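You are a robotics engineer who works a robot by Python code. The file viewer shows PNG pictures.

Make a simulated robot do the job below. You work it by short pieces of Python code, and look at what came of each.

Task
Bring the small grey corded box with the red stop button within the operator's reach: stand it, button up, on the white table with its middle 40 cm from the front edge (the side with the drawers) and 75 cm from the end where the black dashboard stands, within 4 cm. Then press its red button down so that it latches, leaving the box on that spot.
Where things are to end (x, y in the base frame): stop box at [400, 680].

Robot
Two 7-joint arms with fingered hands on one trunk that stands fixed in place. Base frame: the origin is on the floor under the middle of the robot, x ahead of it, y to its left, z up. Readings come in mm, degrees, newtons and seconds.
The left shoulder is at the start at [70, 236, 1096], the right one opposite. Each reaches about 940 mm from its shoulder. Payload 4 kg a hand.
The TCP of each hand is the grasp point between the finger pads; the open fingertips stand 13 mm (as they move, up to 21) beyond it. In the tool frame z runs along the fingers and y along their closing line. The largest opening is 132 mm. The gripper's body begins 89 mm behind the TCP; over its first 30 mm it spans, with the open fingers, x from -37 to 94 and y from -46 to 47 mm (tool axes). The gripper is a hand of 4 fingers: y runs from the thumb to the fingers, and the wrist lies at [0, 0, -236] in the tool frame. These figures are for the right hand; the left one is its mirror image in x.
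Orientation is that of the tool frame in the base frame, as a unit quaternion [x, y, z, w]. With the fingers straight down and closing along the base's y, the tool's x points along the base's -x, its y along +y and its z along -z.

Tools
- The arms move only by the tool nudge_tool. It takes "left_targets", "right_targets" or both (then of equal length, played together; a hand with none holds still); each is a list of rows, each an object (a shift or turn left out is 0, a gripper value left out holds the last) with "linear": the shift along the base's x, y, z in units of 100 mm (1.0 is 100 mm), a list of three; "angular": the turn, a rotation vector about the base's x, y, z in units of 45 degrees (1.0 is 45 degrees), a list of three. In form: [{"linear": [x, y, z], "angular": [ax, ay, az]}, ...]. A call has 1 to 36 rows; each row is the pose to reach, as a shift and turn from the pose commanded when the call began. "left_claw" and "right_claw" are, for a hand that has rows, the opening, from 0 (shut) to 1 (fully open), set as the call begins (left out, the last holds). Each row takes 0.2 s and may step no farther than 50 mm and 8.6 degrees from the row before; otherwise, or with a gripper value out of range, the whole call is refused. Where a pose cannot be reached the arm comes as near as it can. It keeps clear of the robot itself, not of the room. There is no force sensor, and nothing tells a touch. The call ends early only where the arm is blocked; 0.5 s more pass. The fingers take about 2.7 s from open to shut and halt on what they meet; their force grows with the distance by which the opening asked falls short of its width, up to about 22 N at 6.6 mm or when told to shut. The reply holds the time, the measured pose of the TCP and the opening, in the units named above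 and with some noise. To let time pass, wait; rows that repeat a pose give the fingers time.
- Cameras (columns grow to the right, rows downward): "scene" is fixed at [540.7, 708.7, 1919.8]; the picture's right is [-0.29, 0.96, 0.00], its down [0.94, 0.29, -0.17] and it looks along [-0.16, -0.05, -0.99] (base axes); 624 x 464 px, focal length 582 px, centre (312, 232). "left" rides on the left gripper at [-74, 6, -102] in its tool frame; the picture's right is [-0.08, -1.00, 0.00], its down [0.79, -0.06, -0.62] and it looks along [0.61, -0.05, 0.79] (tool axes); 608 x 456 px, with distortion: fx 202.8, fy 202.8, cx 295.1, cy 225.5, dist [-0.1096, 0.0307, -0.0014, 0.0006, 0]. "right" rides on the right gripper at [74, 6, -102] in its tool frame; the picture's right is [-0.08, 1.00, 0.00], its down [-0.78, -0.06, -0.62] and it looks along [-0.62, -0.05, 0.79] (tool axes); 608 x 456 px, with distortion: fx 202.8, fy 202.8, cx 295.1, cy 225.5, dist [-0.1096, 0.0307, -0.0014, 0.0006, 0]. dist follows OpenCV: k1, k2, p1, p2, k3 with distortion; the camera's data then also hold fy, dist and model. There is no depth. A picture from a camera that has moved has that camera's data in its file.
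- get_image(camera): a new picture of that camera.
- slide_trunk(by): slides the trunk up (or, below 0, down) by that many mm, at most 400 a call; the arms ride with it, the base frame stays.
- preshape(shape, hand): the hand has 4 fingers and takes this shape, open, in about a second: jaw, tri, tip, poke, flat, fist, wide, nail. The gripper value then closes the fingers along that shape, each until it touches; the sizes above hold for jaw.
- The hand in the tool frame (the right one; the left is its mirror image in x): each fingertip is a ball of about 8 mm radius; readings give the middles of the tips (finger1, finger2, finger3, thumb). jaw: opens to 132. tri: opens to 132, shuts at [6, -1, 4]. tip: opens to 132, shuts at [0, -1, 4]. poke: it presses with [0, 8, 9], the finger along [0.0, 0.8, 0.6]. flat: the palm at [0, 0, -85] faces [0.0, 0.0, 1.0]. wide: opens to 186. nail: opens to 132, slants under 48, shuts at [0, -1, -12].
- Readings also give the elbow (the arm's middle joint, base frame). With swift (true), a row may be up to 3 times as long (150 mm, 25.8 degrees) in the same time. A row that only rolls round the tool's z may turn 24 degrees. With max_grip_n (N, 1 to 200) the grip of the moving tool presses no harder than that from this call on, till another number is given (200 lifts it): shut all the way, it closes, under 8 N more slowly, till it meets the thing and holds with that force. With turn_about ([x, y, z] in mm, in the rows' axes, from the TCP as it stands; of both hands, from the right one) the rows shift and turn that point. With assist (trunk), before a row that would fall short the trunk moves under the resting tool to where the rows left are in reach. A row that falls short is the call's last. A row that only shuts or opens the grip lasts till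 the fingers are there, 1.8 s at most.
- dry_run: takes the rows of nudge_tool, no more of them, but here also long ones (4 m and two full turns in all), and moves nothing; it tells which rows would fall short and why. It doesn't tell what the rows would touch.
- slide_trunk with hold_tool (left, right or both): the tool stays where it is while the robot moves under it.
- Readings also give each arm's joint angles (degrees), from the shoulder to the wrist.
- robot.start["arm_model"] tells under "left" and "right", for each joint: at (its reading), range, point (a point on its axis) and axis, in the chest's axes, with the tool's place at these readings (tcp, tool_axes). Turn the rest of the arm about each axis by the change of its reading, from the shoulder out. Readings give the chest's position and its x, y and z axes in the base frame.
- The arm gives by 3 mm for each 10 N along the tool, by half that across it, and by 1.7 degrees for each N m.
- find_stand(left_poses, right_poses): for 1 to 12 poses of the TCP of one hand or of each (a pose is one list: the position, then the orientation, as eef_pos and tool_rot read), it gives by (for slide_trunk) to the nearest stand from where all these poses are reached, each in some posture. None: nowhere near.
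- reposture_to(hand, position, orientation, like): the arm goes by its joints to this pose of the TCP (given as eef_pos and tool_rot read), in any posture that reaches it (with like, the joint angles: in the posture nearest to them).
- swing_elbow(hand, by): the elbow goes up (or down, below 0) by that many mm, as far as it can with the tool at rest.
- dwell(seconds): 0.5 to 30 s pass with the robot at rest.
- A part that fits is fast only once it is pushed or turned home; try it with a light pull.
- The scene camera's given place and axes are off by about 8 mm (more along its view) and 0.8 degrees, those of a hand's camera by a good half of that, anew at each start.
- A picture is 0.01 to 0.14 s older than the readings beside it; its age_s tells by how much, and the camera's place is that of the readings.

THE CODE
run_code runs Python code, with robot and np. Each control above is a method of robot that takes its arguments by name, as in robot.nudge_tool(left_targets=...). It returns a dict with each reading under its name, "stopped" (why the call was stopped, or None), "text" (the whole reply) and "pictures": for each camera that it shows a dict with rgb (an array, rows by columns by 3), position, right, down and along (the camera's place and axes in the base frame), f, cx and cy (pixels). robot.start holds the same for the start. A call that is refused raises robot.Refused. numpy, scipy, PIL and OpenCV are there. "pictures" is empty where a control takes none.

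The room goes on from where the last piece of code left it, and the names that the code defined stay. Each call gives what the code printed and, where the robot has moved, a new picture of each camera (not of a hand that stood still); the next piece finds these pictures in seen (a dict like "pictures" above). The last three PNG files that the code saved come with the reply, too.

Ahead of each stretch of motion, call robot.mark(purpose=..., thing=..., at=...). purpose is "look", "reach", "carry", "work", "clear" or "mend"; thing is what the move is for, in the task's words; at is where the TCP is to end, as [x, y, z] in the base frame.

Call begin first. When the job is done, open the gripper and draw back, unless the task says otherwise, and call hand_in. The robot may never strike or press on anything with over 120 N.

Request:
begin()

```text
The code runs in /workdir/runs/start0.
clock: 0.0
left_eef_pos: [364.1, 427.6, 1112.8]
left_tool_rot: [0.0, 1.0, 0.0, -0.001]
left_finger_gap: 132.0
left_shape: jaw
left_fingertips: [[-23.4, 73.8, 4.5], [0.9, 74.2, 5.3], [23.9, 73.9, 5.7], [0.2, -75.5, 3.7]]
left_joint angles: [8.2, 146.7, 6.1, 109.2, -80.8, 57.8, -156.8]
left_elbow: [60.3, 425.5, 1390.0]
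right_eef_pos: [559.3, 39.1, 1077.4]
right_tool_rot: [-0.001, 1.0, -0.001, -0.001]
right_finger_gap: 132.0
right_shape: jaw
right_fingertips: [[23.1, 73.8, 4.6], [0.5, 73.4, 5.7], [-23.4, 74.3, 4.6], [0.3, -74.8, 4.4]]
right_joint angles: [138.4, -14.1, -128.8, 55.1, -83.9, 66.1, 55.1]
right_elbow: [303.7, -128.0, 1329.3]
trunk travel left (down, up): [-575.0, 365.0]
chest position: [2.1, 2.7, 1095.1]
chest axes: [[1.0, 0.0004, -0.0027], [-0.0004, 1.0, -0.0018], [0.0027, 0.0018, 1.0]]
at 0 s; pictures: scene, right, left
```

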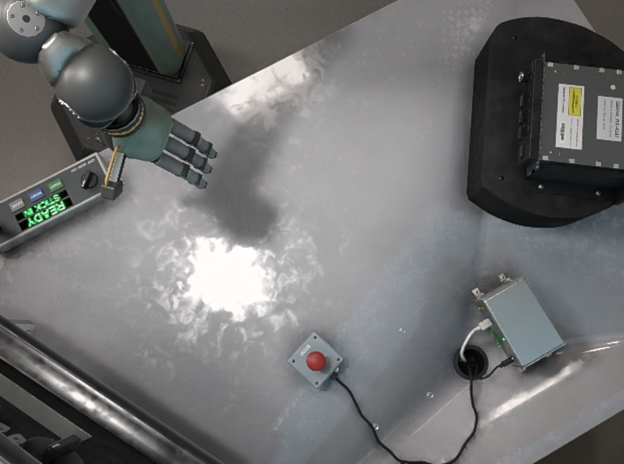

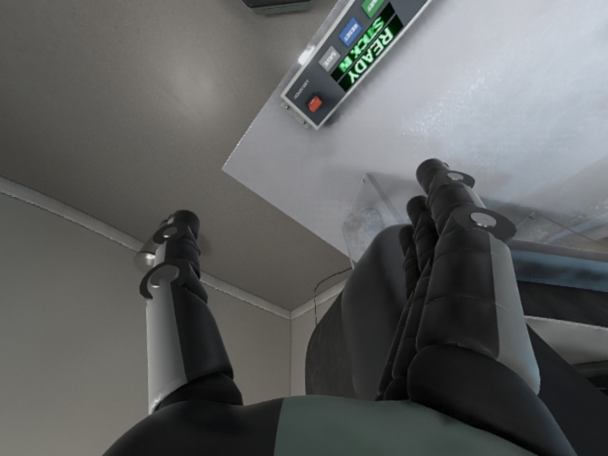

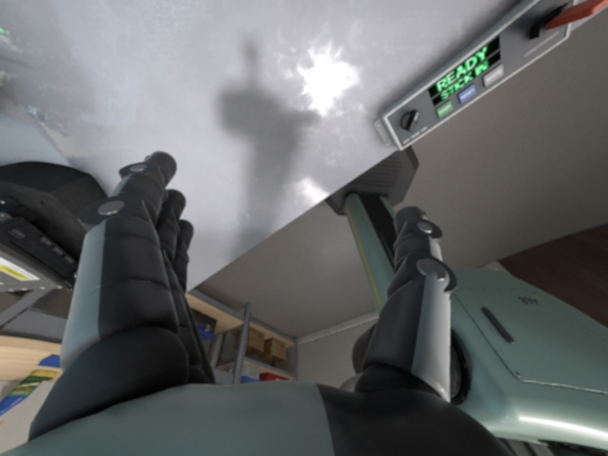

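```python
import numpy as np, cv2
from PIL import Image
print(robot.start.keys())
for k,p in robot.start['pictures'].items():
    print(k,{a:b for a,b in p.items() if a!='rgb'})
print(robot.start['arm_model'])
def save(rgb,name,box=None,s=2):
    im=Image.fromarray(rgb)
    if box: im=im.crop(box)
    im=im.resize((int(im.width*s),int(im.height*s)),Image.BICUBIC)
    im.save(name)
P0=robot.start['pictures']
save(P0['scene']['rgb'],'scene2.png',s=2.5)
save(P0['scene']['rgb'],'scenebox.png',box=(270,310,400,440),s=8)
save(P0['left']['rgb'],'left2.png',s=2)
```

```text
dict_keys(['stopped', 'text', 'clock', 'left_eef_pos', 'left_tool_rot', 'left_finger_gap', 'left_shape', 'left_fingertips', 'left_joint angles', 'left_elbow', 'right_eef_pos', 'right_tool_rot', 'right_finger_gap', 'right_shape', 'right_fingertips', 'right_joint angles', 'right_elbow', 'trunk travel left (down, up)', 'chest position', 'chest axes', 'pictures', 'arm_model'])
scene {'position': array([ 540.7,  708.7, 1919.8]), 'right': array([-0.2918,  0.9565,  0.    ]), 'down': array([ 0.9422,  0.2874, -0.1722]), 'along': array([-0.1647, -0.0503, -0.9851]), 'f': 581.6, 'cx': 312.0, 'cy': 232.0, 'age_s': 0.086}
right {'position': array([ 484.5,   47.6, 1179.2]), 'right': array([ 0.0754,  0.9972, -0.0027]), 'down': array([ 0.7869, -0.0579,  0.6145]), 'along': array([ 0.6125, -0.0485, -0.789 ]), 'f': 202.8, 'cx': 295.1, 'cy': 225.5, 'fy': 202.8, 'dist': array([-0.1096,  0.0307, -0.0014,  0.0006,  0.    ]), 'model': 'radial', 'age_s': 0.024}
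left {'position': array([ 438.7,  434.6, 1213.9]), 'right': array([ 7.830e-02, -9.969e-01, -9.000e-04]), 'down': array([-0.7842, -0.0622,  0.6173]), 'along': array([-0.6156, -0.0476, -0.7866]), 'f': 202.8, 'cx': 295.1, 'cy': 225.5, 'fy': 202.8, 'dist': array([-0.1096,  0.0307, -0.0014,  0.0006,  0.    ]), 'model': 'radial', 'age_s': 0.029}
{'left': {'at': [8.15, 146.69, 6.1, 109.15, -80.82, 57.77, -156.82], 'range': [[-66.0, 170.0], [-23.0, 147.0], [-147.0, 147.0], [2.0, 144.0], [-84.0, 84.0], [-115.0, 115.0], [-172.0, 172.0]], 'point': [[67.0, 160.3, 0.8], [67.0, 233.5, 0.9], [54.4, 290.6, 87.2], [55.7, 421.0, 294.8], [331.4, 362.3, 298.6], [357.7, 423.5, 257.0], [358.0, 423.6, 202.0]], 'axis': [[0.0, -1.0, -0.0018], [0.9895, -0.0003, 0.1445], [0.1207, -0.5477, -0.8279], [0.184, 0.8319, -0.5235], [-0.206, -0.4881, -0.8481], [-0.9194, 0.3932, -0.003], [-0.0044, -0.0026, 1.0]], 'slides': [False, False, False, False, False, False, False], 'tcp': [358.8, 424.1, 20.6], 'tool_axes': [[-1.0, -0.0005, -0.0044], [-0.0005, 1.0, 0.0026], [0.0044, 0.0026, -1.0]]}, 'right': {'at': [138.43, -14.12, -128.83, 55.1, -83.86, 66.05, 55.05], 'range': [[-66.0, 170.0], [-23.0, 147.0], [-147.0, 147.0], [2.0, 144.0], [-84.0, 84.0], [-115.0, 115.0], [-172.0, 172.0]], 'point': [[67.0, -164.3, 0.2], [67.0, -237.5, 0.0], [133.9, -212.2, 75.9], [300.7, -129.5, 235.3], [493.0, 75.9, 253.0], [552.0, 34.9, 221.3], [552.2, 35.0, 166.3]], 'axis': [[0.0, -1.0, -0.0018], [0.7499, 0.0012, -0.6616], [0.6416, 0.2426, 0.7277], [-0.6854, 0.6073, 0.4018], [0.3292, -0.2339, 0.9149], [0.5725, 0.8199, 0.0036], [0.004, 0.0016, -1.0]], 'slides': [False, False, False, False, False, False, False], 'tcp': [552.9, 35.3, -15.1], 'tool_axes': [[-1.0, -0.0004, -0.004], [-0.0004, 1.0, 0.0016], [0.004, 0.0016, -1.0]]}}
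at 0 s; pictures: scene2.png, scenebox.png, left2.png
```

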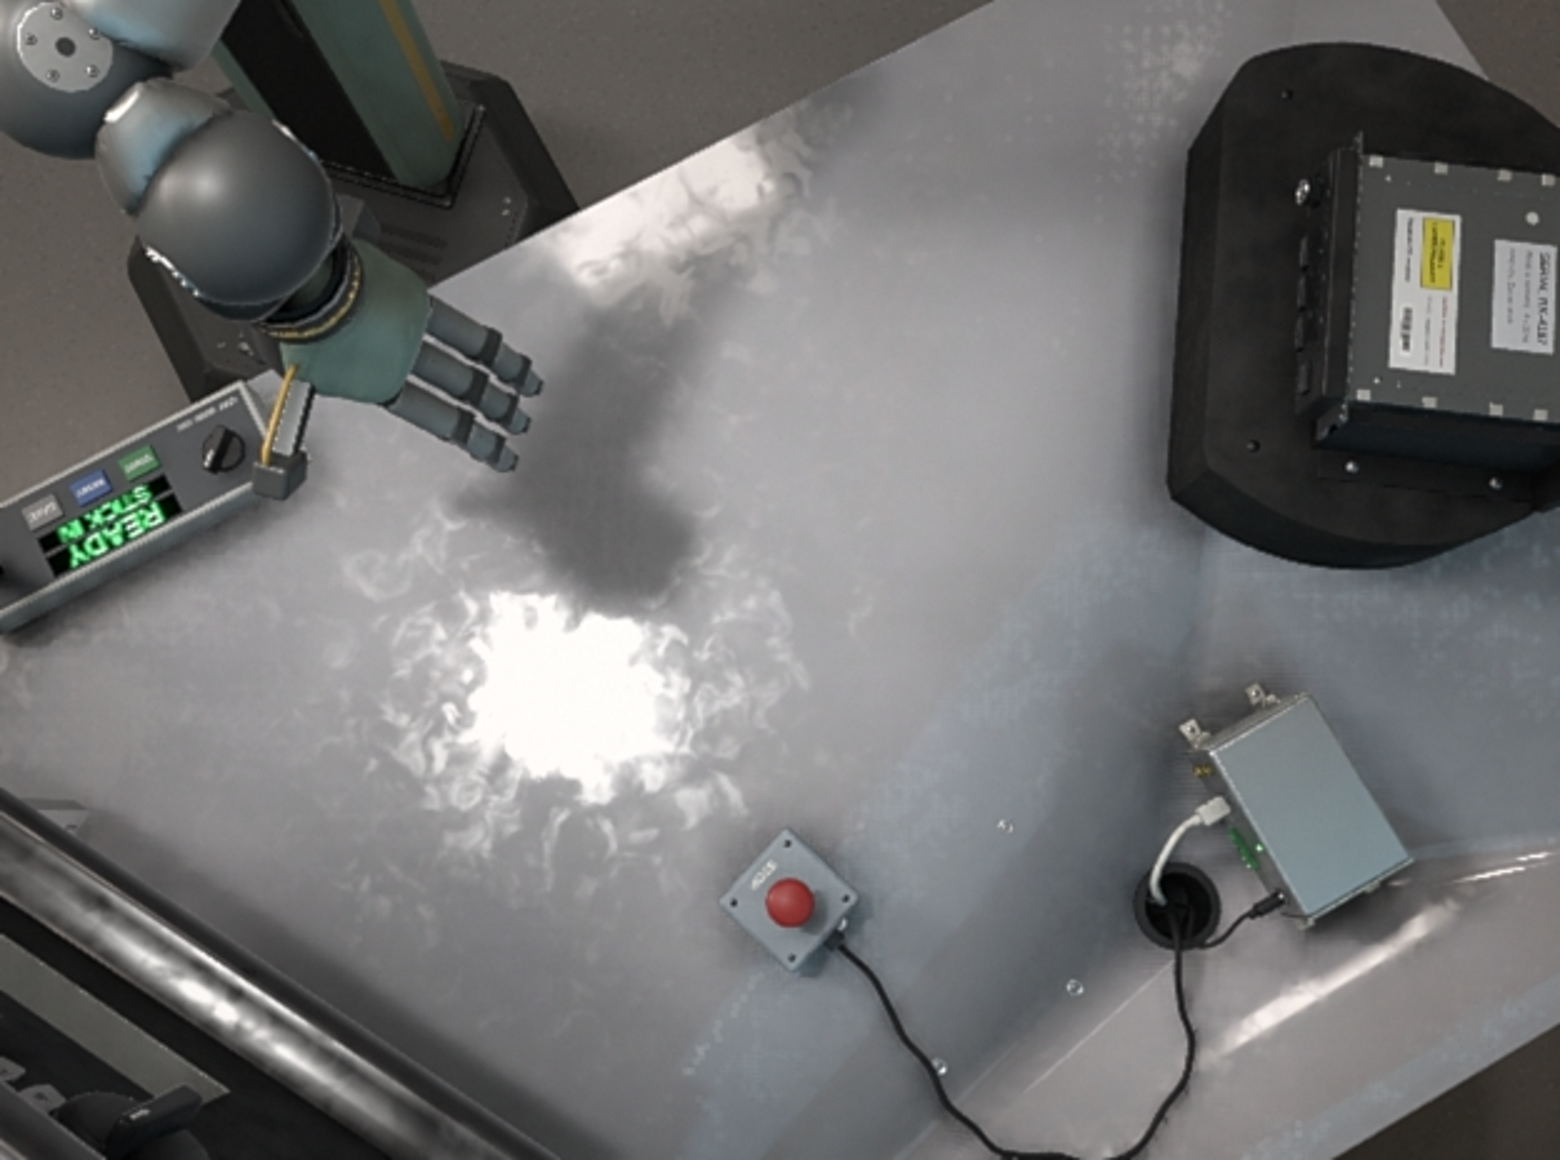

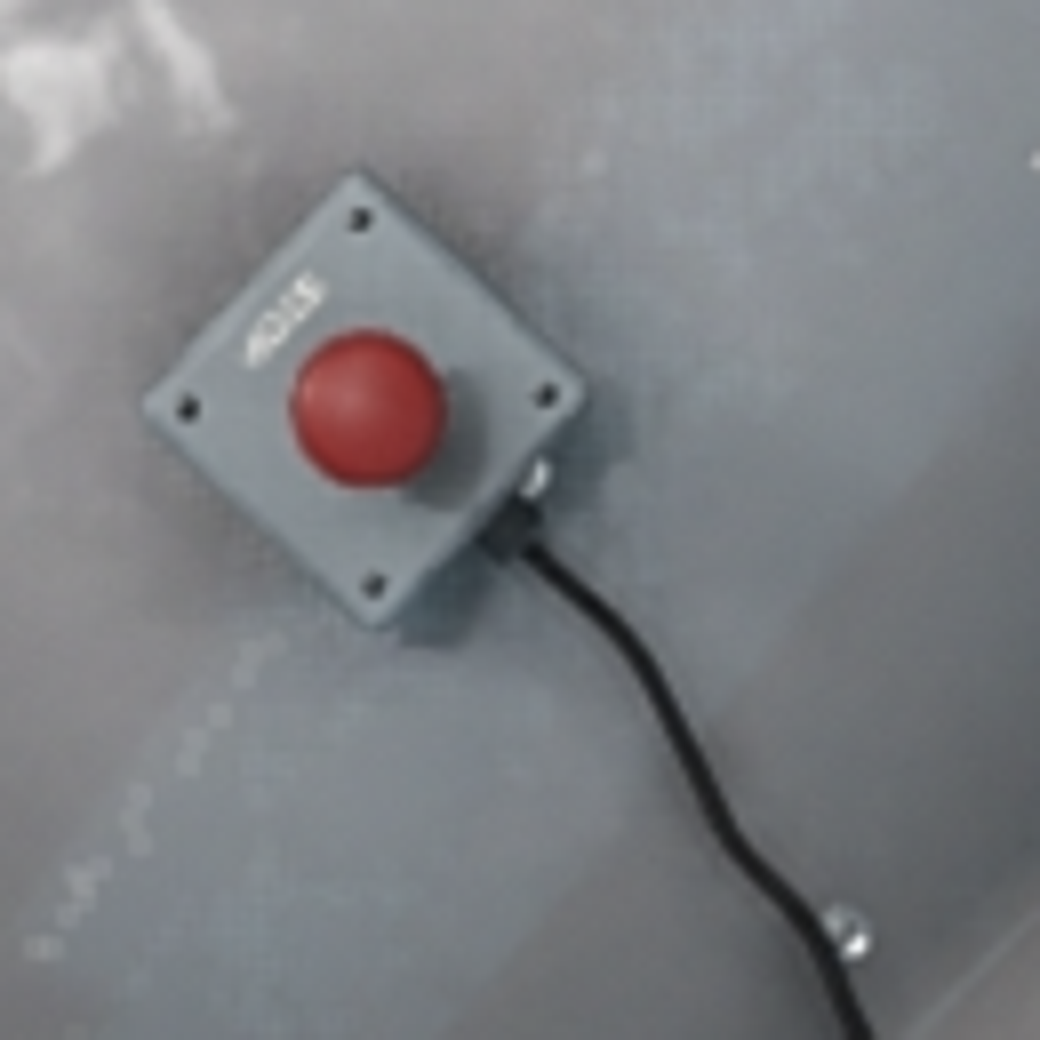

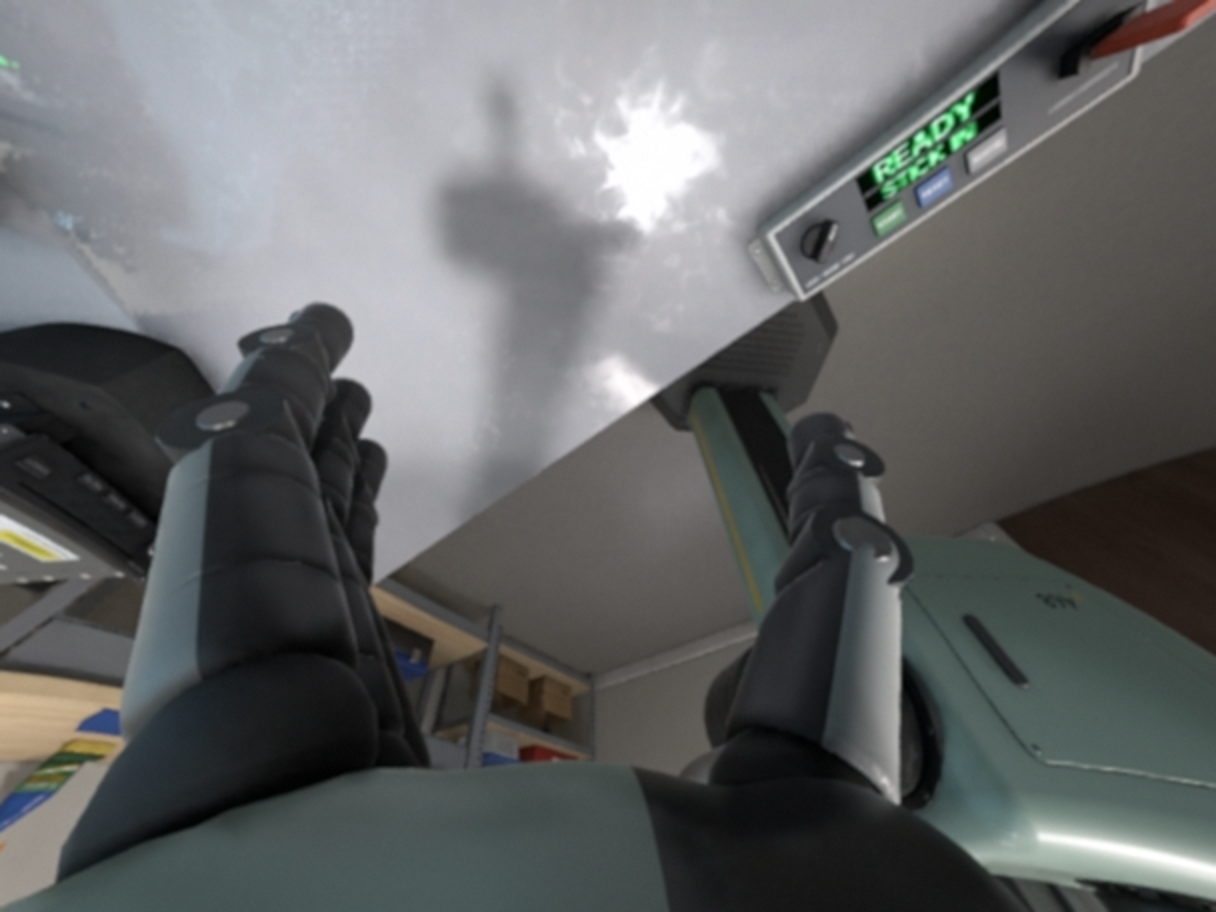

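```python
from scipy.spatial.transform import Rotation as R
def ray(p,u,v):
    if 'dist' in p:
        K=np.array([[p['f'],0,p['cx']],[0,p['fy'],p['cy']],[0,0,1]])
        x,y=cv2.undistortPointsIter(np.array([[[u,v]]],float),K,np.array(p['dist']),None,None,(cv2.TERM_CRITERIA_COUNT|cv2.TERM_CRITERIA_EPS,100,1e-9))[0,0]
    else:
        x,y=(u-p['cx'])/p['f'],(v-p['cy'])/p['f']
    d=x*np.array(p['right'])+y*np.array(p['down'])+np.array(p['along'])
    return np.array(p['position'],float),d/np.linalg.norm(d)
def onz(p,u,v,z):
    o,d=ray(p,u,v); return o+d*(z-o[2])/d[2]
def proj(p,X):
    X=np.array(X,float)-p['position']
    c=np.array([X@p['right'],X@p['down'],X@p['along']])
    if 'dist' in p:
        K=np.array([[p['f'],0,p['cx']],[0,p['fy'],p['cy']],[0,0,1]])
        return cv2.projectPoints(c[None],np.zeros(3),np.zeros(3),K,np.array(p['dist']))[0][0,0]
    return np.array([p['cx']+p['f']*c[0]/c[2],p['cy']+p['f']*c[1]/c[2]])
def tri(obs):
    A=np.zeros((3,3));b=np.zeros(3);rs=[]
    for p,u,v in obs:
        o,d=ray(p,u,v);M=np.eye(3)-np.outer(d,d);A+=M;b+=M@o;rs.append((o,M))
    X=np.linalg.solve(A,b)
    return X,[round(float(np.linalg.norm(M@(X-o))),1) for o,M in rs]
S,L,Rr=P0['scene'],P0['left'],P0['right']
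print('green',tri([(S,139/2.5,463/2.5),(L,889/2,218/2),(Rr,373,6)]))
print('blue',tri([(S,90/2.5,488/2.5),(L,935/2,188/2),(Rr,351,32)]))
print('grey',tri([(S,42/2.5,513/2.5),(L,986/2,154/2),(Rr,329,59)]))
for z in (700,750,800,850,900):
    print(z,'scene edge',onz(S,172,116,z).round(),onz(S,398,0,z).round(),'left',onz(L,375/2,585/2,z).round(),onz(L,650/2,400/2,z).round(),'right',onz(Rr,222,169,z).round(),onz(Rr,280,83,z).round())
    print('  box',onz(S,316,360.5,z+50).round())
save(Rr['rgb'],'right2.png',s=2)
```

```text
green (array([414.64130237, 152.52026264, 813.96894916]), [6.8, 6.2, 1.1])
blue (array([441.87375032, 125.07354466, 817.40491048]), [6.9, 6.2, 3.7])
grey (array([470.01797548,  95.32316393, 814.92060432]), [7.1, 5.3, 3.6])
700 scene edge [178. 275. 700.] [-236.  677.  700.] left [-396.  869.  700.] [138. 323. 700.] right [ 664. -151.  700.] [494.  15. 700.]
  box [588. 731. 750.]
750 scene edge [193. 293. 750.] [-204.  679.  750.] left [-315.  826.  750.] [168. 334. 750.] right [ 645. -131.  750.] [493.  19. 750.]
  box [586. 730. 800.]
800 scene edge [208. 311. 800.] [-173.  680.  800.] left [-234.  784.  800.] [197. 345. 800.] right [ 627. -110.  800.] [492.  22. 800.]
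  box [584. 729. 850.]
850 scene edge [223. 329. 850.] [-141.  681.  850.] left [-152.  742.  850.] [226. 356. 850.] right [608. -89. 850.] [491.  25. 850.]
  box [582. 728. 900.]
900 scene edge [238. 346. 900.] [-109.  683.  900.] left [-71. 700. 900.] [255. 367. 900.] right [589. -68. 900.] [490.  29. 900.]
  box [580. 727. 950.]
at 0 s; pictures: right2.png
```

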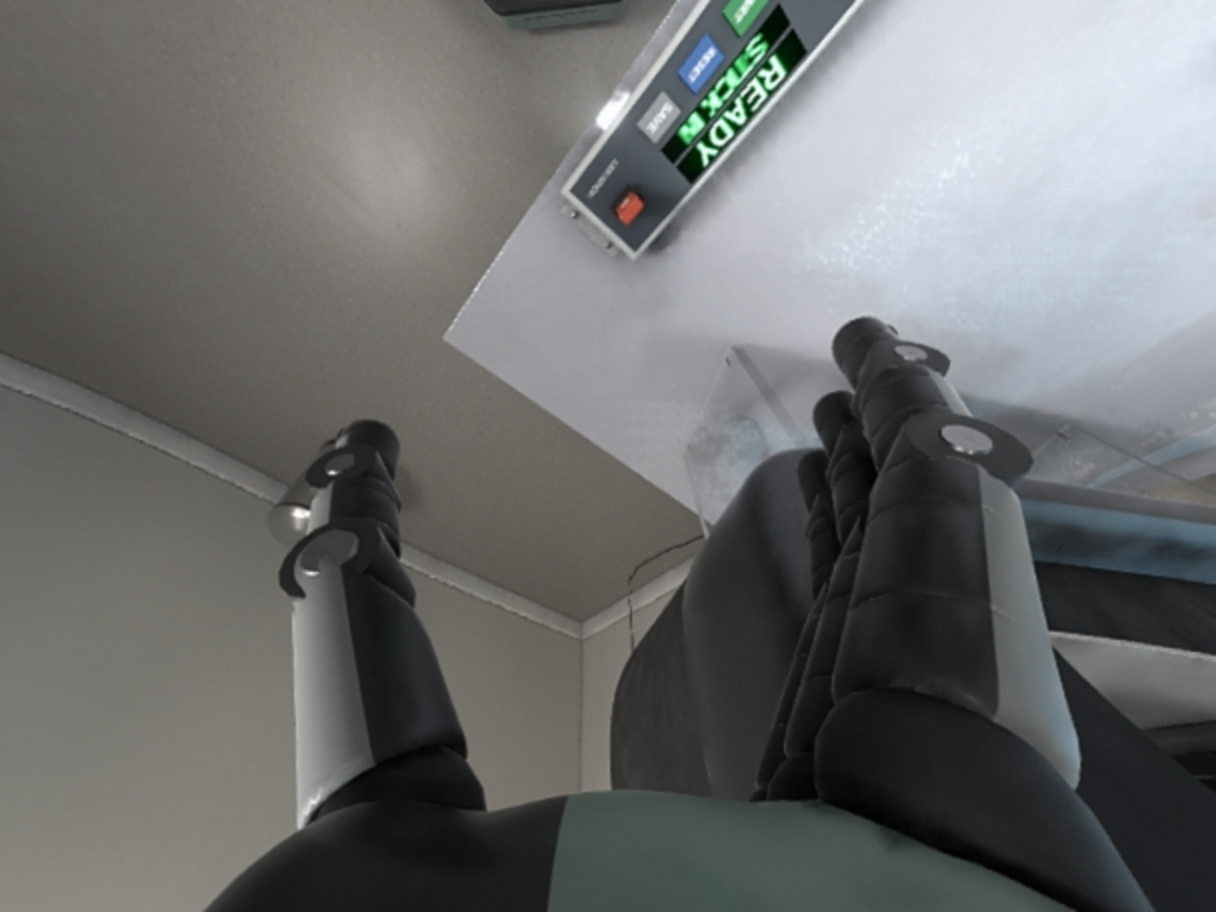

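```python
ZT=757
cs=[onz(S,u,v,ZT+55) for u,v in [(314.6,331),(343.4,359),(316.5,388.7),(287.5,360.6)]]
print(np.round(cs)); 
for i in range(4):
    d=cs[(i+1)%4]-cs[i]; print(np.linalg.norm(d).round(1),np.degrees(np.arctan2(d[1],d[0])).round(1))
print('target px',proj(S,[400,680,ZT]))
cord=[(335,378),(348,390),(362,415),(378,437),(400,461),(440,464),(460,450),(476,420),(471,385),(470,362)]
cw=np.array([onz(S,u,v,ZT) for u,v in cord]);print(cw.round(),np.linalg.norm(np.diff(cw,axis=0),axis=1).sum())
def Rtool(yaw,tilt):
    # yaw: outward heading of the fingers' lean (deg), tilt from straight down
    return R.from_euler('z',yaw,degrees=True)*R.from_euler('y',-tilt,degrees=True)*R.from_quat([0,1,0,0])
print(Rtool(64,35).as_matrix().round(2))
cmdP=np.array(robot.start['left_eef_pos'],float); cmdR=R.from_quat(robot.start['left_tool_rot'])
def row(p,r): return {'linear':((np.array(p)-cmdP)/100).tolist(),'angular':((r*cmdR.inv()).as_rotvec(degrees=True)/45).tolist()}
for t in (20,30,35,40,45):
    r=Rtool(64,t); g=np.array([600,744,790.]); pre=g-r.apply([0,0,110])
    out=robot.dry_run(left_targets=[row(pre,r),row(g,r),row(g+[0,0,40],r),row([400,680,830],r),row([400,680,790],r)])
    print(t,out['text'])
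```

```text
[[535. 712. 812.]
 [568. 778. 812.]
 [634. 746. 812.]
 [601. 679. 812.]]
74.3 63.2
73.4 -26.1
74.0 -116.3
74.2 154.1
target px [318.76229295 261.53414997]
[[ 609.  776.  757.]
 [ 623.  807.  757.]
 [ 660.  846.  757.]
 [ 690.  886.  757.]
 [ 720.  938.  757.]
 [ 703. 1012.  757.]
 [ 667. 1042.  757.]
 [ 605. 1058.  757.]
 [ 545. 1032.  757.]
 [ 503. 1020.  757.]] 493.2648533022537
[[-0.36 -0.9   0.25]
 [-0.74  0.44  0.52]
 [-0.57 -0.   -0.82]]
20 every row is in reach
left fingertips at the last pose, as now bent (base frame): [[343.0, 733.0, 794.0], [334.0, 713.0, 786.0], [324.0, 694.0, 778.0], [468.0, 647.0, 787.0]]
30 every row is in reach
left fingertips at the last pose, as now bent (base frame): [[343.0, 732.0, 798.0], [334.0, 714.0, 786.0], [325.0, 696.0, 775.0], [469.0, 648.0, 787.0]]
35 every row is in reach
left fingertips at the last pose, as now bent (base frame): [[342.0, 731.0, 800.0], [334.0, 714.0, 786.0], [326.0, 697.0, 773.0], [469.0, 648.0, 787.0]]
40 every row is in reach
left fingertips at the last pose, as now bent (base frame): [[342.0, 731.0, 802.0], [334.0, 715.0, 787.0], [327.0, 699.0, 772.0], [469.0, 648.0, 788.0]]
45 every row is in reach
left fingertips at the last pose, as now bent (base frame): [[342.0, 730.0, 803.0], [335.0, 715.0, 787.0], [327.0, 700.0, 771.0], [469.0, 649.0, 788.0]]
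at 0 s; pictures: scene
```

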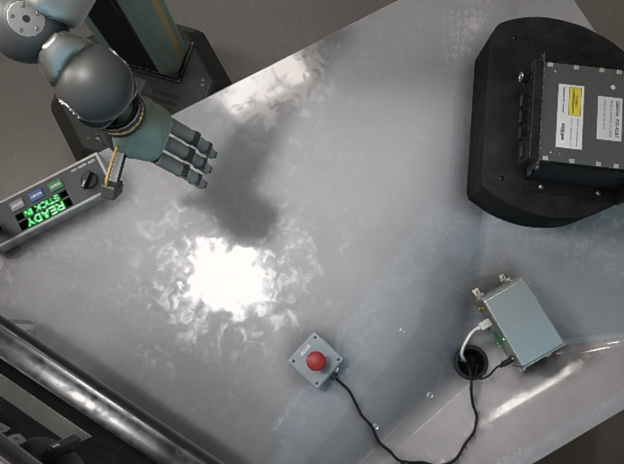

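```python
from scipy.spatial.transform import Slerp
def path(wps,step=35,astep=7.0,ease=True):
    # wps: list of (pos,rot); resampled polyline from the commanded pose
    ps=[cmdP]+[np.array(w[0],float) for w in wps]; rs=[cmdR]+[w[1] for w in wps]
    c=[max(np.linalg.norm(ps[i+1]-ps[i])/step,np.degrees((rs[i+1]*rs[i].inv()).magnitude())/astep,1e-3) for i in range(len(wps))]
    cum=np.r_[0,np.cumsum(c)]
    n=int(np.ceil(cum[-1]))+(2 if ease else 0); n=max(n,1)
    w=np.ones(n)
    if ease and n>=4: w[0]=w[-1]=0.35; w[1]=w[-2]=0.8
    s=np.cumsum(w)/w.sum()*cum[-1]; s[-1]=cum[-1]
    sl=Slerp(cum,R.concatenate(rs))
    return [(np.array([np.interp(t,cum,[p[k] for p in ps]) for k in range(3)]),sl(t)) for t in s]
def show(o):
    print({k:o[k] for k in ('clock','stopped','left_eef_pos','left_tool_rot','left_finger_gap','left_joint angles','left_elbow','chest position','left_fingertips') if k in o})
def go(poses,**kw):
    global cmdP,cmdR,last
    last=robot.nudge_tool(left_targets=[row(p,r) for p,r in poses],**kw)
    cmdP,cmdR=np.array(poses[-1][0],float),poses[-1][1]
    show(last); print('cmd',cmdP.round(1)); 
    if last['stopped'] or 'short' in last['text']: print(last['text'])
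    return last
RG=Rtool(63.7,25)
w1=np.array([515,620,960.])
pp=path([(w1,RG)])
d=robot.dry_run(left_targets=[row(p,r) for p,r in pp]+[row([580,702,890],RG),row([600,744,785],RG)])
print(len(pp),d['text'])
if 'every row is in reach' in d['text']:
    robot.mark(purpose='reach',thing='stop box',at=[595,740,790])
    o1=go(pp)
    V1=o1['pictures']
    save(V1['left']['rgb'],'l1.png',s=2)
```

```text
12 every row is in reach
left fingertips at the last pose, as now bent (base frame): [[543.0, 797.0, 791.0], [534.0, 778.0, 781.0], [525.0, 759.0, 771.0], [668.0, 711.0, 782.0]]
{'clock': 3.6, 'stopped': None, 'left_eef_pos': [515.3, 619.3, 960.2], 'left_tool_rot': [-0.515, 0.829, 0.115, 0.185], 'left_finger_gap': 132.0, 'left_joint angles': [-18.4, 131.9, 4.5, 94.9, -64.7, 12.2, -93.7], 'left_elbow': [172.5, 494.6, 1309.1], 'chest position': [2.6, 3.1, 1095.1], 'left_fingertips': [[-23.4, 73.8, 4.5], [0.9, 74.2, 5.3], [23.9, 73.9, 5.7], [0.2, -75.5, 3.7]]}
cmd [515. 620. 960.]
Traceback (most recent call last):
  File "code4", line 32, in <module>
    save(V1['left']['rgb'],'l1.png',s=2)
         ~~^^^^^^^^
KeyError: 'left'
at 4 s; pictures: scene, left
```

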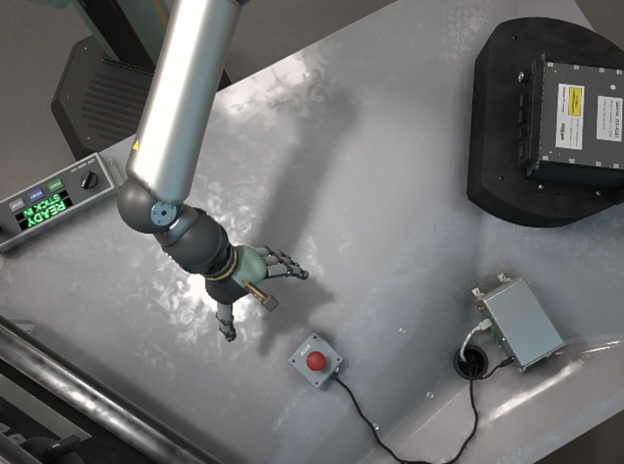

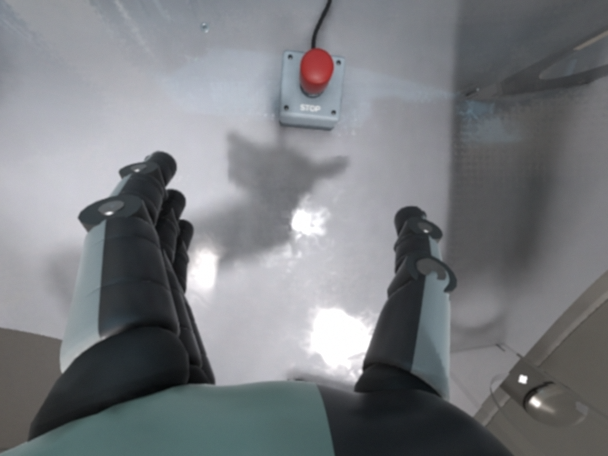

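```python
V1=dict(seen)
print({a:b for a,b in V1['left'].items() if a!='rgb'})
save(V1['left']['rgb'],'l1.png',box=(250,20,380,150),s=8)
save(V1['left']['rgb'],'l1f.png',s=2)
```

```text
{'position': array([ 521.6,  643.3, 1083.8]), 'right': array([ 0.925 , -0.3786,  0.0327]), 'down': array([-0.3759, -0.8992,  0.2238]), 'along': array([-0.0553, -0.2193, -0.9741]), 'f': 202.8, 'cx': 295.1, 'cy': 225.5, 'fy': 202.8, 'dist': array([-0.1096,  0.0307, -0.0014,  0.0006,  0.    ]), 'model': 'radial', 'age_s': 0.032}
at 4 s; pictures: l1.png, l1f.png
```

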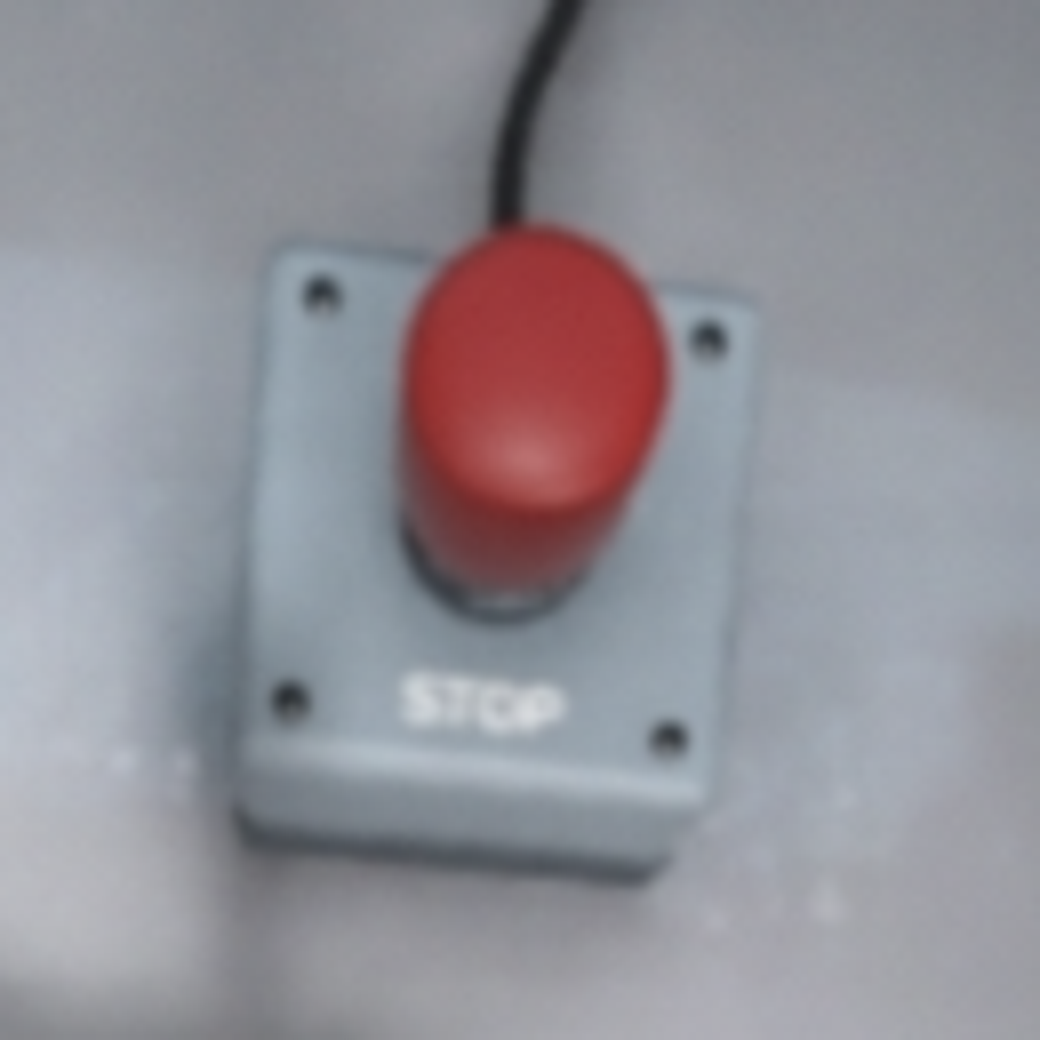

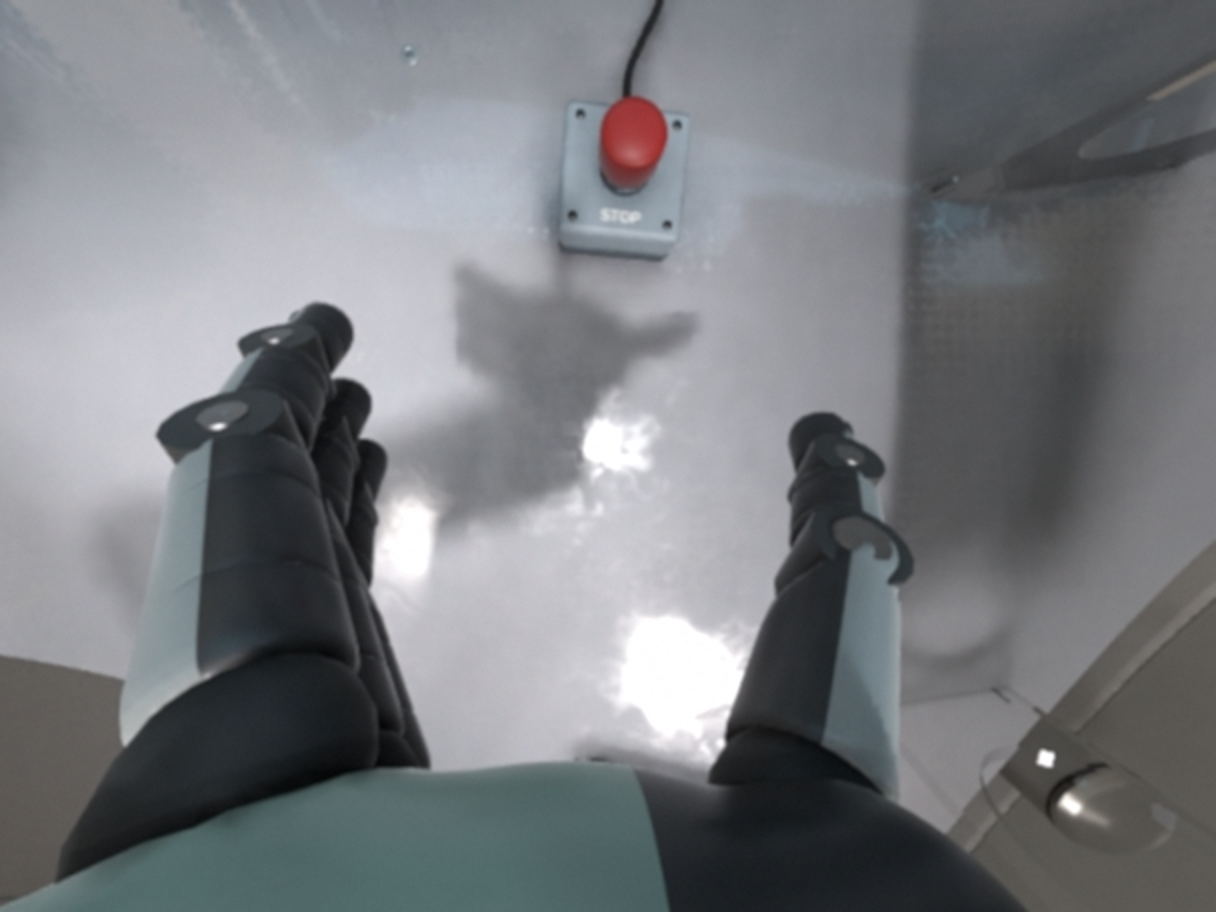

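```python
L1=V1['left']
sc=np.array([(360,218),(188,409),(373,585),(546,395)])/8+[270,310]-0.5
l1=np.array([(290,700),(668,739),(708,340),(322,294)])/8+[250,20]-0.5
for a,b in zip(sc,l1): print(tri([(S,*a),(L1,*b)]))
def sides(p,px,z):
    X=np.array([onz(p,u,v,z) for u,v in px]); d=np.roll(X,-1,0)-X
    return X.mean(0).round(1),np.linalg.norm(d,axis=1).round(1),np.degrees(np.arctan2(d[:,1],d[:,0])).round(1)
for z in (790,800,810,820,830):
    print(z,sides(S,sc,z),sides(L1,l1,z))
f=lambda u,v:(u/8+250-.5,v/8+20-.5)
for z in (800,810,820):
    c=sides(L1,l1,z)[0]; e=onz(L1,*f(470,790),z)
    h=np.array([np.cos(np.radians(63.7)),np.sin(np.radians(63.7)),0])
    def zat(px,s):
        o,d=ray(L1,*px); return (o+d*(s-o@h)/(d@h)).round(1)
    print(z,'edge off',(e-c)@h,'bottom',zat(f(450,866),e@h),'button top',zat(f(538,365),c@h))
```

```text
(array([546.16348715, 713.96501985, 856.48472596]), [1.6, 1.6])
(array([595.36728743, 690.99765581, 849.94253298]), [1.5, 1.5])
(array([621.42224562, 741.21406218, 841.62241473]), [0.2, 0.2])
(array([571.8055559 , 765.62650678, 843.06281258]), [1.9, 1.9])
790 (array([585.3, 728.9, 790. ]), array([60.5, 59.7, 60.1, 60.5]), array([ -25.5,   64.2,  153.8, -116.2])) (array([599. , 748.1, 790. ]), array([64.7, 64.8, 64.7, 65. ]), array([ -26.9,   62.9,  152.9, -117.1]))
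800 (array([584.9, 728.7, 800. ]), array([60. , 59.2, 59.6, 60. ]), array([ -25.5,   64.2,  153.8, -116.2])) (array([596.3, 744.6, 800. ]), array([62.5, 62.6, 62.5, 62.8]), array([ -26.9,   62.9,  152.9, -117.1]))
810 (array([584.5, 728.5, 810. ]), array([59.4, 58.7, 59. , 59.4]), array([ -25.5,   64.2,  153.8, -116.2])) (array([593.7, 741. , 810. ]), array([60.3, 60.3, 60.3, 60.5]), array([ -26.9,   62.9,  152.9, -117.1]))
820 (array([584.1, 728.3, 820. ]), array([58.9, 58.2, 58.5, 58.9]), array([ -25.5,   64.2,  153.8, -116.2])) (array([591.1, 737.4, 820. ]), array([58.1, 58.1, 58. , 58.3]), array([ -26.9,   62.9,  152.9, -117.1]))
830 (array([583.7, 728.2, 830. ]), array([58.3, 57.6, 58. , 58.3]), array([ -25.5,   64.2,  153.8, -116.2])) (array([588.4, 733.8, 830. ]), array([55.9, 55.9, 55.8, 56.1]), array([ -26.9,   62.9,  152.9, -117.1]))
800 edge off -42.77429157506752 bottom [577.2 706.3 749.2] button top [596.5 744.5 846.3]
810 edge off -41.25391240415116 bottom [575.2 704.1 761. ] button top [593.8 740.9 854.7]
820 edge off -39.733533233234745 bottom [573.2 701.9 772.8] button top [591.2 737.4 863.1]
at 4 s; pictures: none, as the robot has not moved
```

```python
RG=Rtool(63.2,25)
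zt=RG.apply([0,0,1])
G=np.array([592,739,791.])-13*zt
pre=G-70*zt
robot.mark(purpose='reach',thing='stop box',at=G.round().tolist())
o2=go(path([(pre,RG)]))
```

```text
{'clock': 5.5, 'stopped': None, 'left_eef_pos': [577.3, 707.9, 867.0], 'left_tool_rot': [-0.512, 0.831, 0.114, 0.183], 'left_finger_gap': 132.0, 'left_joint angles': [-44.2, 131.7, 6.9, 70.0, -49.3, 17.0, -100.6], 'left_elbow': [252.9, 491.5, 1240.8], 'chest position': [3.2, 3.2, 1095.9], 'left_fingertips': [[-23.4, 73.8, 4.5], [0.9, 74.2, 5.3], [23.9, 73.9, 5.7], [0.2, -75.5, 3.7]]}
cmd [576.2 707.7 866.2]
at 5 s; pictures: scene, left
```

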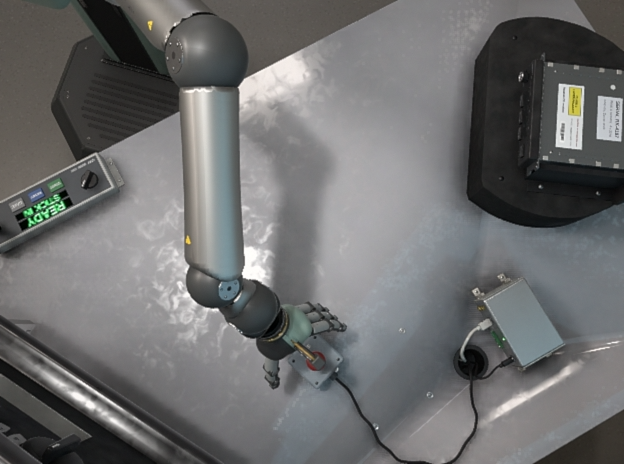

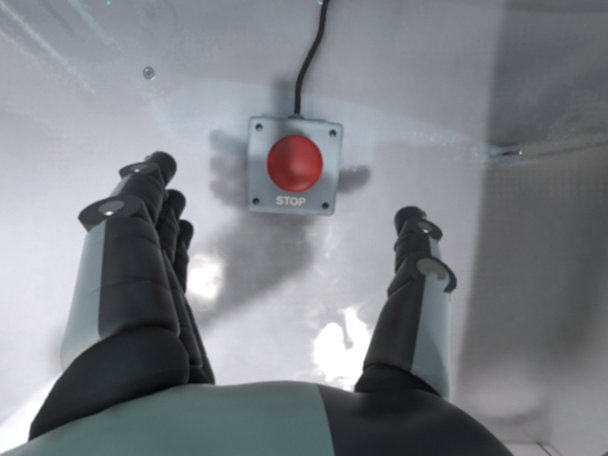

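```python
V2=dict(seen);L2=V2['left']
def blob(p,u,v,r=4,sign=-1):
    g=p['rgb'].astype(float).mean(2)
    for _ in range(3):
        ui,vi=int(round(u)),int(round(v))
        w=g[vi-r:vi+r+1,ui-r:ui+r+1]; w=np.clip(sign*(w-np.median(w))-8,0,None)
        yy,xx=np.mgrid[vi-r:vi+r+1,ui-r:ui+r+1]; u,v=(w*xx).sum()/w.sum(),(w*yy).sum()/w.sum()
    return u,v
l2=np.array([blob(L2,*q,r=5) for q in [(256,200),(325,205),(333,133),(259,127)]]);print(l2)
X=[tri([(L1,*a),(L2,*b)]) for a,b in zip(l1,l2)]
for x in X: print(x)
print(np.mean([x[0] for x in X],0))
for z in (805,810,815,820): print(z,sides(L2,l2,z))
print('table screw',tri([(L1,204.5,27),(L2,149,72.5)]))
def red(p):
    a=p['rgb'].astype(int);m=((a[...,0]-a[...,1]>45)&(a[...,0]-a[...,2]>45)).astype(np.uint8)
    n,lab,st,ce=cv2.connectedComponentsWithStats(m);i=1+np.argmax(st[1:,4]);return ce[i],st[i]
c2,s2=red(L2);print(c2,s2)
print('button',tri([(L1,*f(538,365)),(L2,*c2)]))
save(L2['rgb'],'l2.png',box=(230,95,360,225),s=8)
```

```text
[[255.43509064 200.33486143]
 [324.83436893 205.13145631]
 [332.43130379 132.37535862]
 [258.42694435 126.16319557]]
(array([551.48022957, 724.28537694, 821.83689109]), [0.3, 0.3])
(array([602.97289643, 698.16594208, 821.39756023]), [0.3, 0.3])
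(array([629.57328743, 749.87061792, 820.81242649]), [0.3, 0.3])
(array([577.70133816, 775.61410368, 822.53758414]), [0.4, 0.4])
[590.4319379  736.98401016 821.64611549]
805 (array([590.7, 737.9, 805. ]), array([63.4, 63.7, 63.8, 63.7]), array([ -26.9,   62.8,  153.1, -116.9]))
810 (array([590.5, 737.7, 810. ]), array([61.7, 61.9, 62. , 62. ]), array([ -26.9,   62.8,  153.1, -116.9]))
815 (array([590.4, 737.5, 815. ]), array([60. , 60.2, 60.3, 60.2]), array([ -26.9,   62.8,  153.1, -116.9]))
820 (array([590.2, 737.3, 820. ]), array([58.3, 58.5, 58.6, 58.5]), array([ -26.9,   62.8,  153.1, -116.9]))
table screw (array([493.90155193, 885.20567643, 765.05194028]), [0.2, 0.2])
[294.90367554 163.79805661] [ 268  136   54   56 2367]
button (array([590.32120661, 736.49574353, 865.38574102]), [0.2, 0.2])
at 5 s; pictures: l2.png
```

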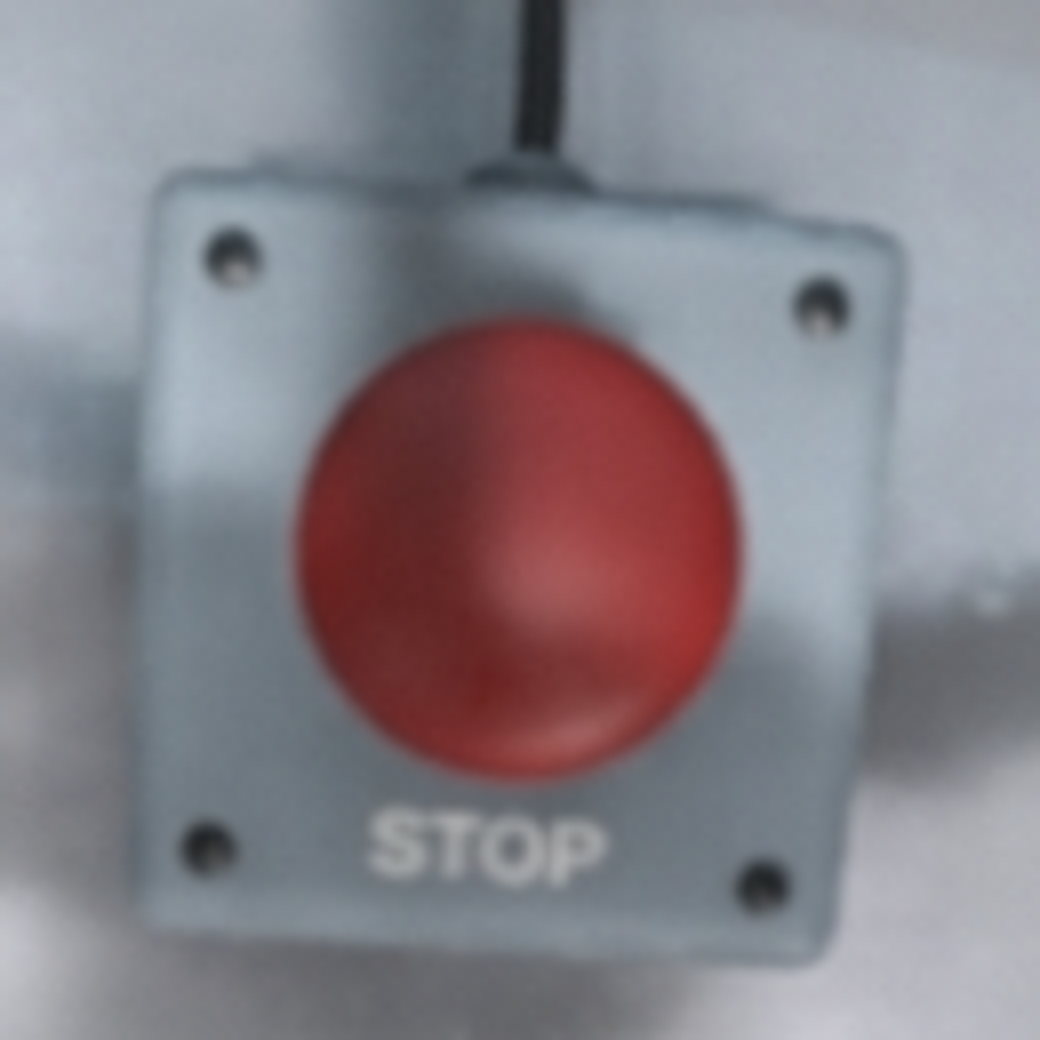

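```python
RG=Rtool(63.0,25); zt=RG.apply([0,0,1])
G=np.array([590.0,737,794.])-13*zt
print(G)
robot.mark(purpose='reach',thing='stop box',at=G.round().tolist())
o3=go(path([(G,RG)],step=25),left_claw=0.82)
if not o3['stopped']:
    o4=go([(G,RG)],left_claw=0.0)
```

```text
[587.50575921 732.10477683 805.78200123]
{'clock': 6.9, 'stopped': None, 'left_eef_pos': [587.7, 731.7, 806.0], 'left_tool_rot': [-0.51, 0.832, 0.114, 0.185], 'left_finger_gap': 108.9, 'left_joint angles': [-56.0, 131.1, 8.7, 62.3, -41.5, 17.8, -99.8], 'left_elbow': [279.3, 496.4, 1200.2], 'chest position': [3.3, 3.2, 1095.9], 'left_fingertips': [[-23.1, 59.6, 5.8], [0.3, 60.1, 6.1], [23.1, 60.0, 5.6], [0.6, -60.3, 4.8]]}
cmd [587.5 732.1 805.8]
{'clock': 10.0, 'stopped': None, 'left_eef_pos': [587.3, 731.4, 806.6], 'left_tool_rot': [-0.51, 0.833, 0.113, 0.185], 'left_finger_gap': 71.0, 'left_joint angles': [-55.8, 131.0, 8.6, 62.4, -41.5, 17.7, -99.8], 'left_elbow': [278.3, 494.3, 1198.4], 'chest position': [3.5, 3.3, 1095.9], 'left_fingertips': [[-23.1, 42.1, 4.9], [0.5, 40.7, 4.7], [23.0, 41.5, 5.4], [-0.4, -47.9, 4.3]]}
cmd [587.5 732.1 805.8]
at 10 s; pictures: scene, left
```

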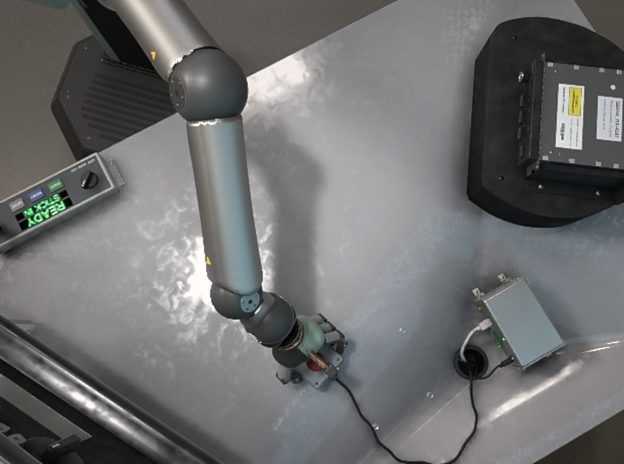

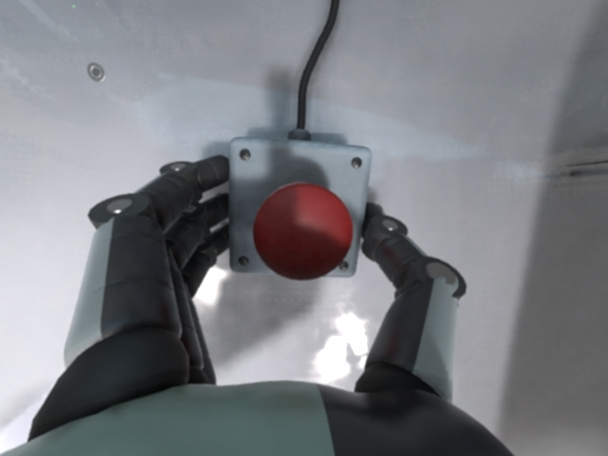

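```python
V3=dict(seen);L3=V3['left']
l3=np.array([blob(L3,*q,r=6) for q in [(243,261),(344,266),(357,162),(245,154)]])
for z in (818,821,824): print(z,sides(L3,l3,z))
C3=sides(L3,l3,821.5)[0]
off=np.array(o4['left_eef_pos'])-C3; print('tcp - lid centre',off)
T=np.array([400+off[0],680+off[1],G[2]])
dirv=(T-G)/np.linalg.norm(T-G)
pp=path([(G+[0,0,22],RG),(G+dirv*25+[0,0,40],RG),(T-dirv*25+[0,0,40],RG),(T+[0,0,20],RG)],step=24)
d=robot.dry_run(left_targets=[row(p,r) for p,r in pp]);print(len(pp),d['text'])
if 'every row is in reach' in d['text']:
    robot.mark(purpose='carry',thing='stop box',at=T.round().tolist())
    o5=go(pp)
```

```text
code8:8: RuntimeWarning: invalid value encountered in scalar divide
  yy,xx=np.mgrid[vi-r:vi+r+1,ui-r:ui+r+1]; u,v=(w*xx).sum()/w.sum(),(w*yy).sum()/w.sum()
818 (array([nan, nan, nan]), array([ nan,  nan, 60.6, 59.9]), array([   nan,    nan,  153.1, -117.3]))
821 (array([nan, nan, nan]), array([ nan,  nan, 59. , 58.3]), array([   nan,    nan,  153.1, -117.3]))
824 (array([nan, nan, nan]), array([ nan,  nan, 57.3, 56.6]), array([   nan,    nan,  153.1, -117.3]))
tcp - lid centre [nan nan nan]
Traceback (most recent call last):
  File "code10", line 9, in <module>
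    pp=path([(G+[0,0,22],RG),(G+dirv*25+[0,0,40],RG),(T-dirv*25+[0,0,40],RG),(T+[0,0,20],RG)],step=24)
  File "code4", line 8, in path
    n=int(np.ceil(cum[-1]))+(2 if ease else 0); n=max(n,1)
      ~~~^^^^^^^^^^^^^^^^^^
ValueError: cannot convert float NaN to integer
at 10 s; pictures: none, as the robot has not moved
```

```python
C3=(onz(L3,*l3[0],821.5)+onz(L3,*l3[2],821.5))/2
off=np.array(o4['left_eef_pos'])-C3; print(C3,'tcp - lid centre',off)
assert np.linalg.norm(off[:2])<15
T=np.array([400+off[0],680+off[1],G[2]])
dirv=(T-G)/np.linalg.norm(T-G)
pp=path([(G+[0,0,22],RG),(G+dirv*25+[0,0,40],RG),(T-dirv*25+[0,0,40],RG),(T+[0,0,20],RG)],step=24)
d=robot.dry_run(left_targets=[row(p,r) for p,r in pp]);print(len(pp),d['text'])
if 'every row is in reach' in d['text']:
    robot.mark(purpose='carry',thing='stop box',at=T.round().tolist())
    o5=go(pp)
```

```text
[588.9083538  737.25075629 821.5       ] tcp - lid centre [ -1.6083538   -5.85075629 -14.9       ]
12 every row is in reach
left fingertips at the last pose, as now bent (base frame): [[371.0, 713.0, 832.0], [362.0, 694.0, 822.0], [353.0, 675.0, 812.0], [441.0, 653.0, 823.0]]
{'clock': 12.7, 'stopped': None, 'left_eef_pos': [398.5, 672.8, 826.6], 'left_tool_rot': [-0.51, 0.833, 0.113, 0.185], 'left_finger_gap': 70.9, 'left_joint angles': [4.6, 118.4, -29.7, 109.2, -53.2, -5.7, -100.5], 'left_elbow': [82.5, 550.0, 1248.2], 'chest position': [4.2, 2.5, 1094.8], 'left_fingertips': [[-23.1, 42.1, 4.9], [0.5, 40.7, 4.7], [23.0, 41.5, 5.4], [-0.4, -47.9, 4.3]]}
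cmd [398.4 674.1 825.8]
at 13 s; pictures: scene, left
```

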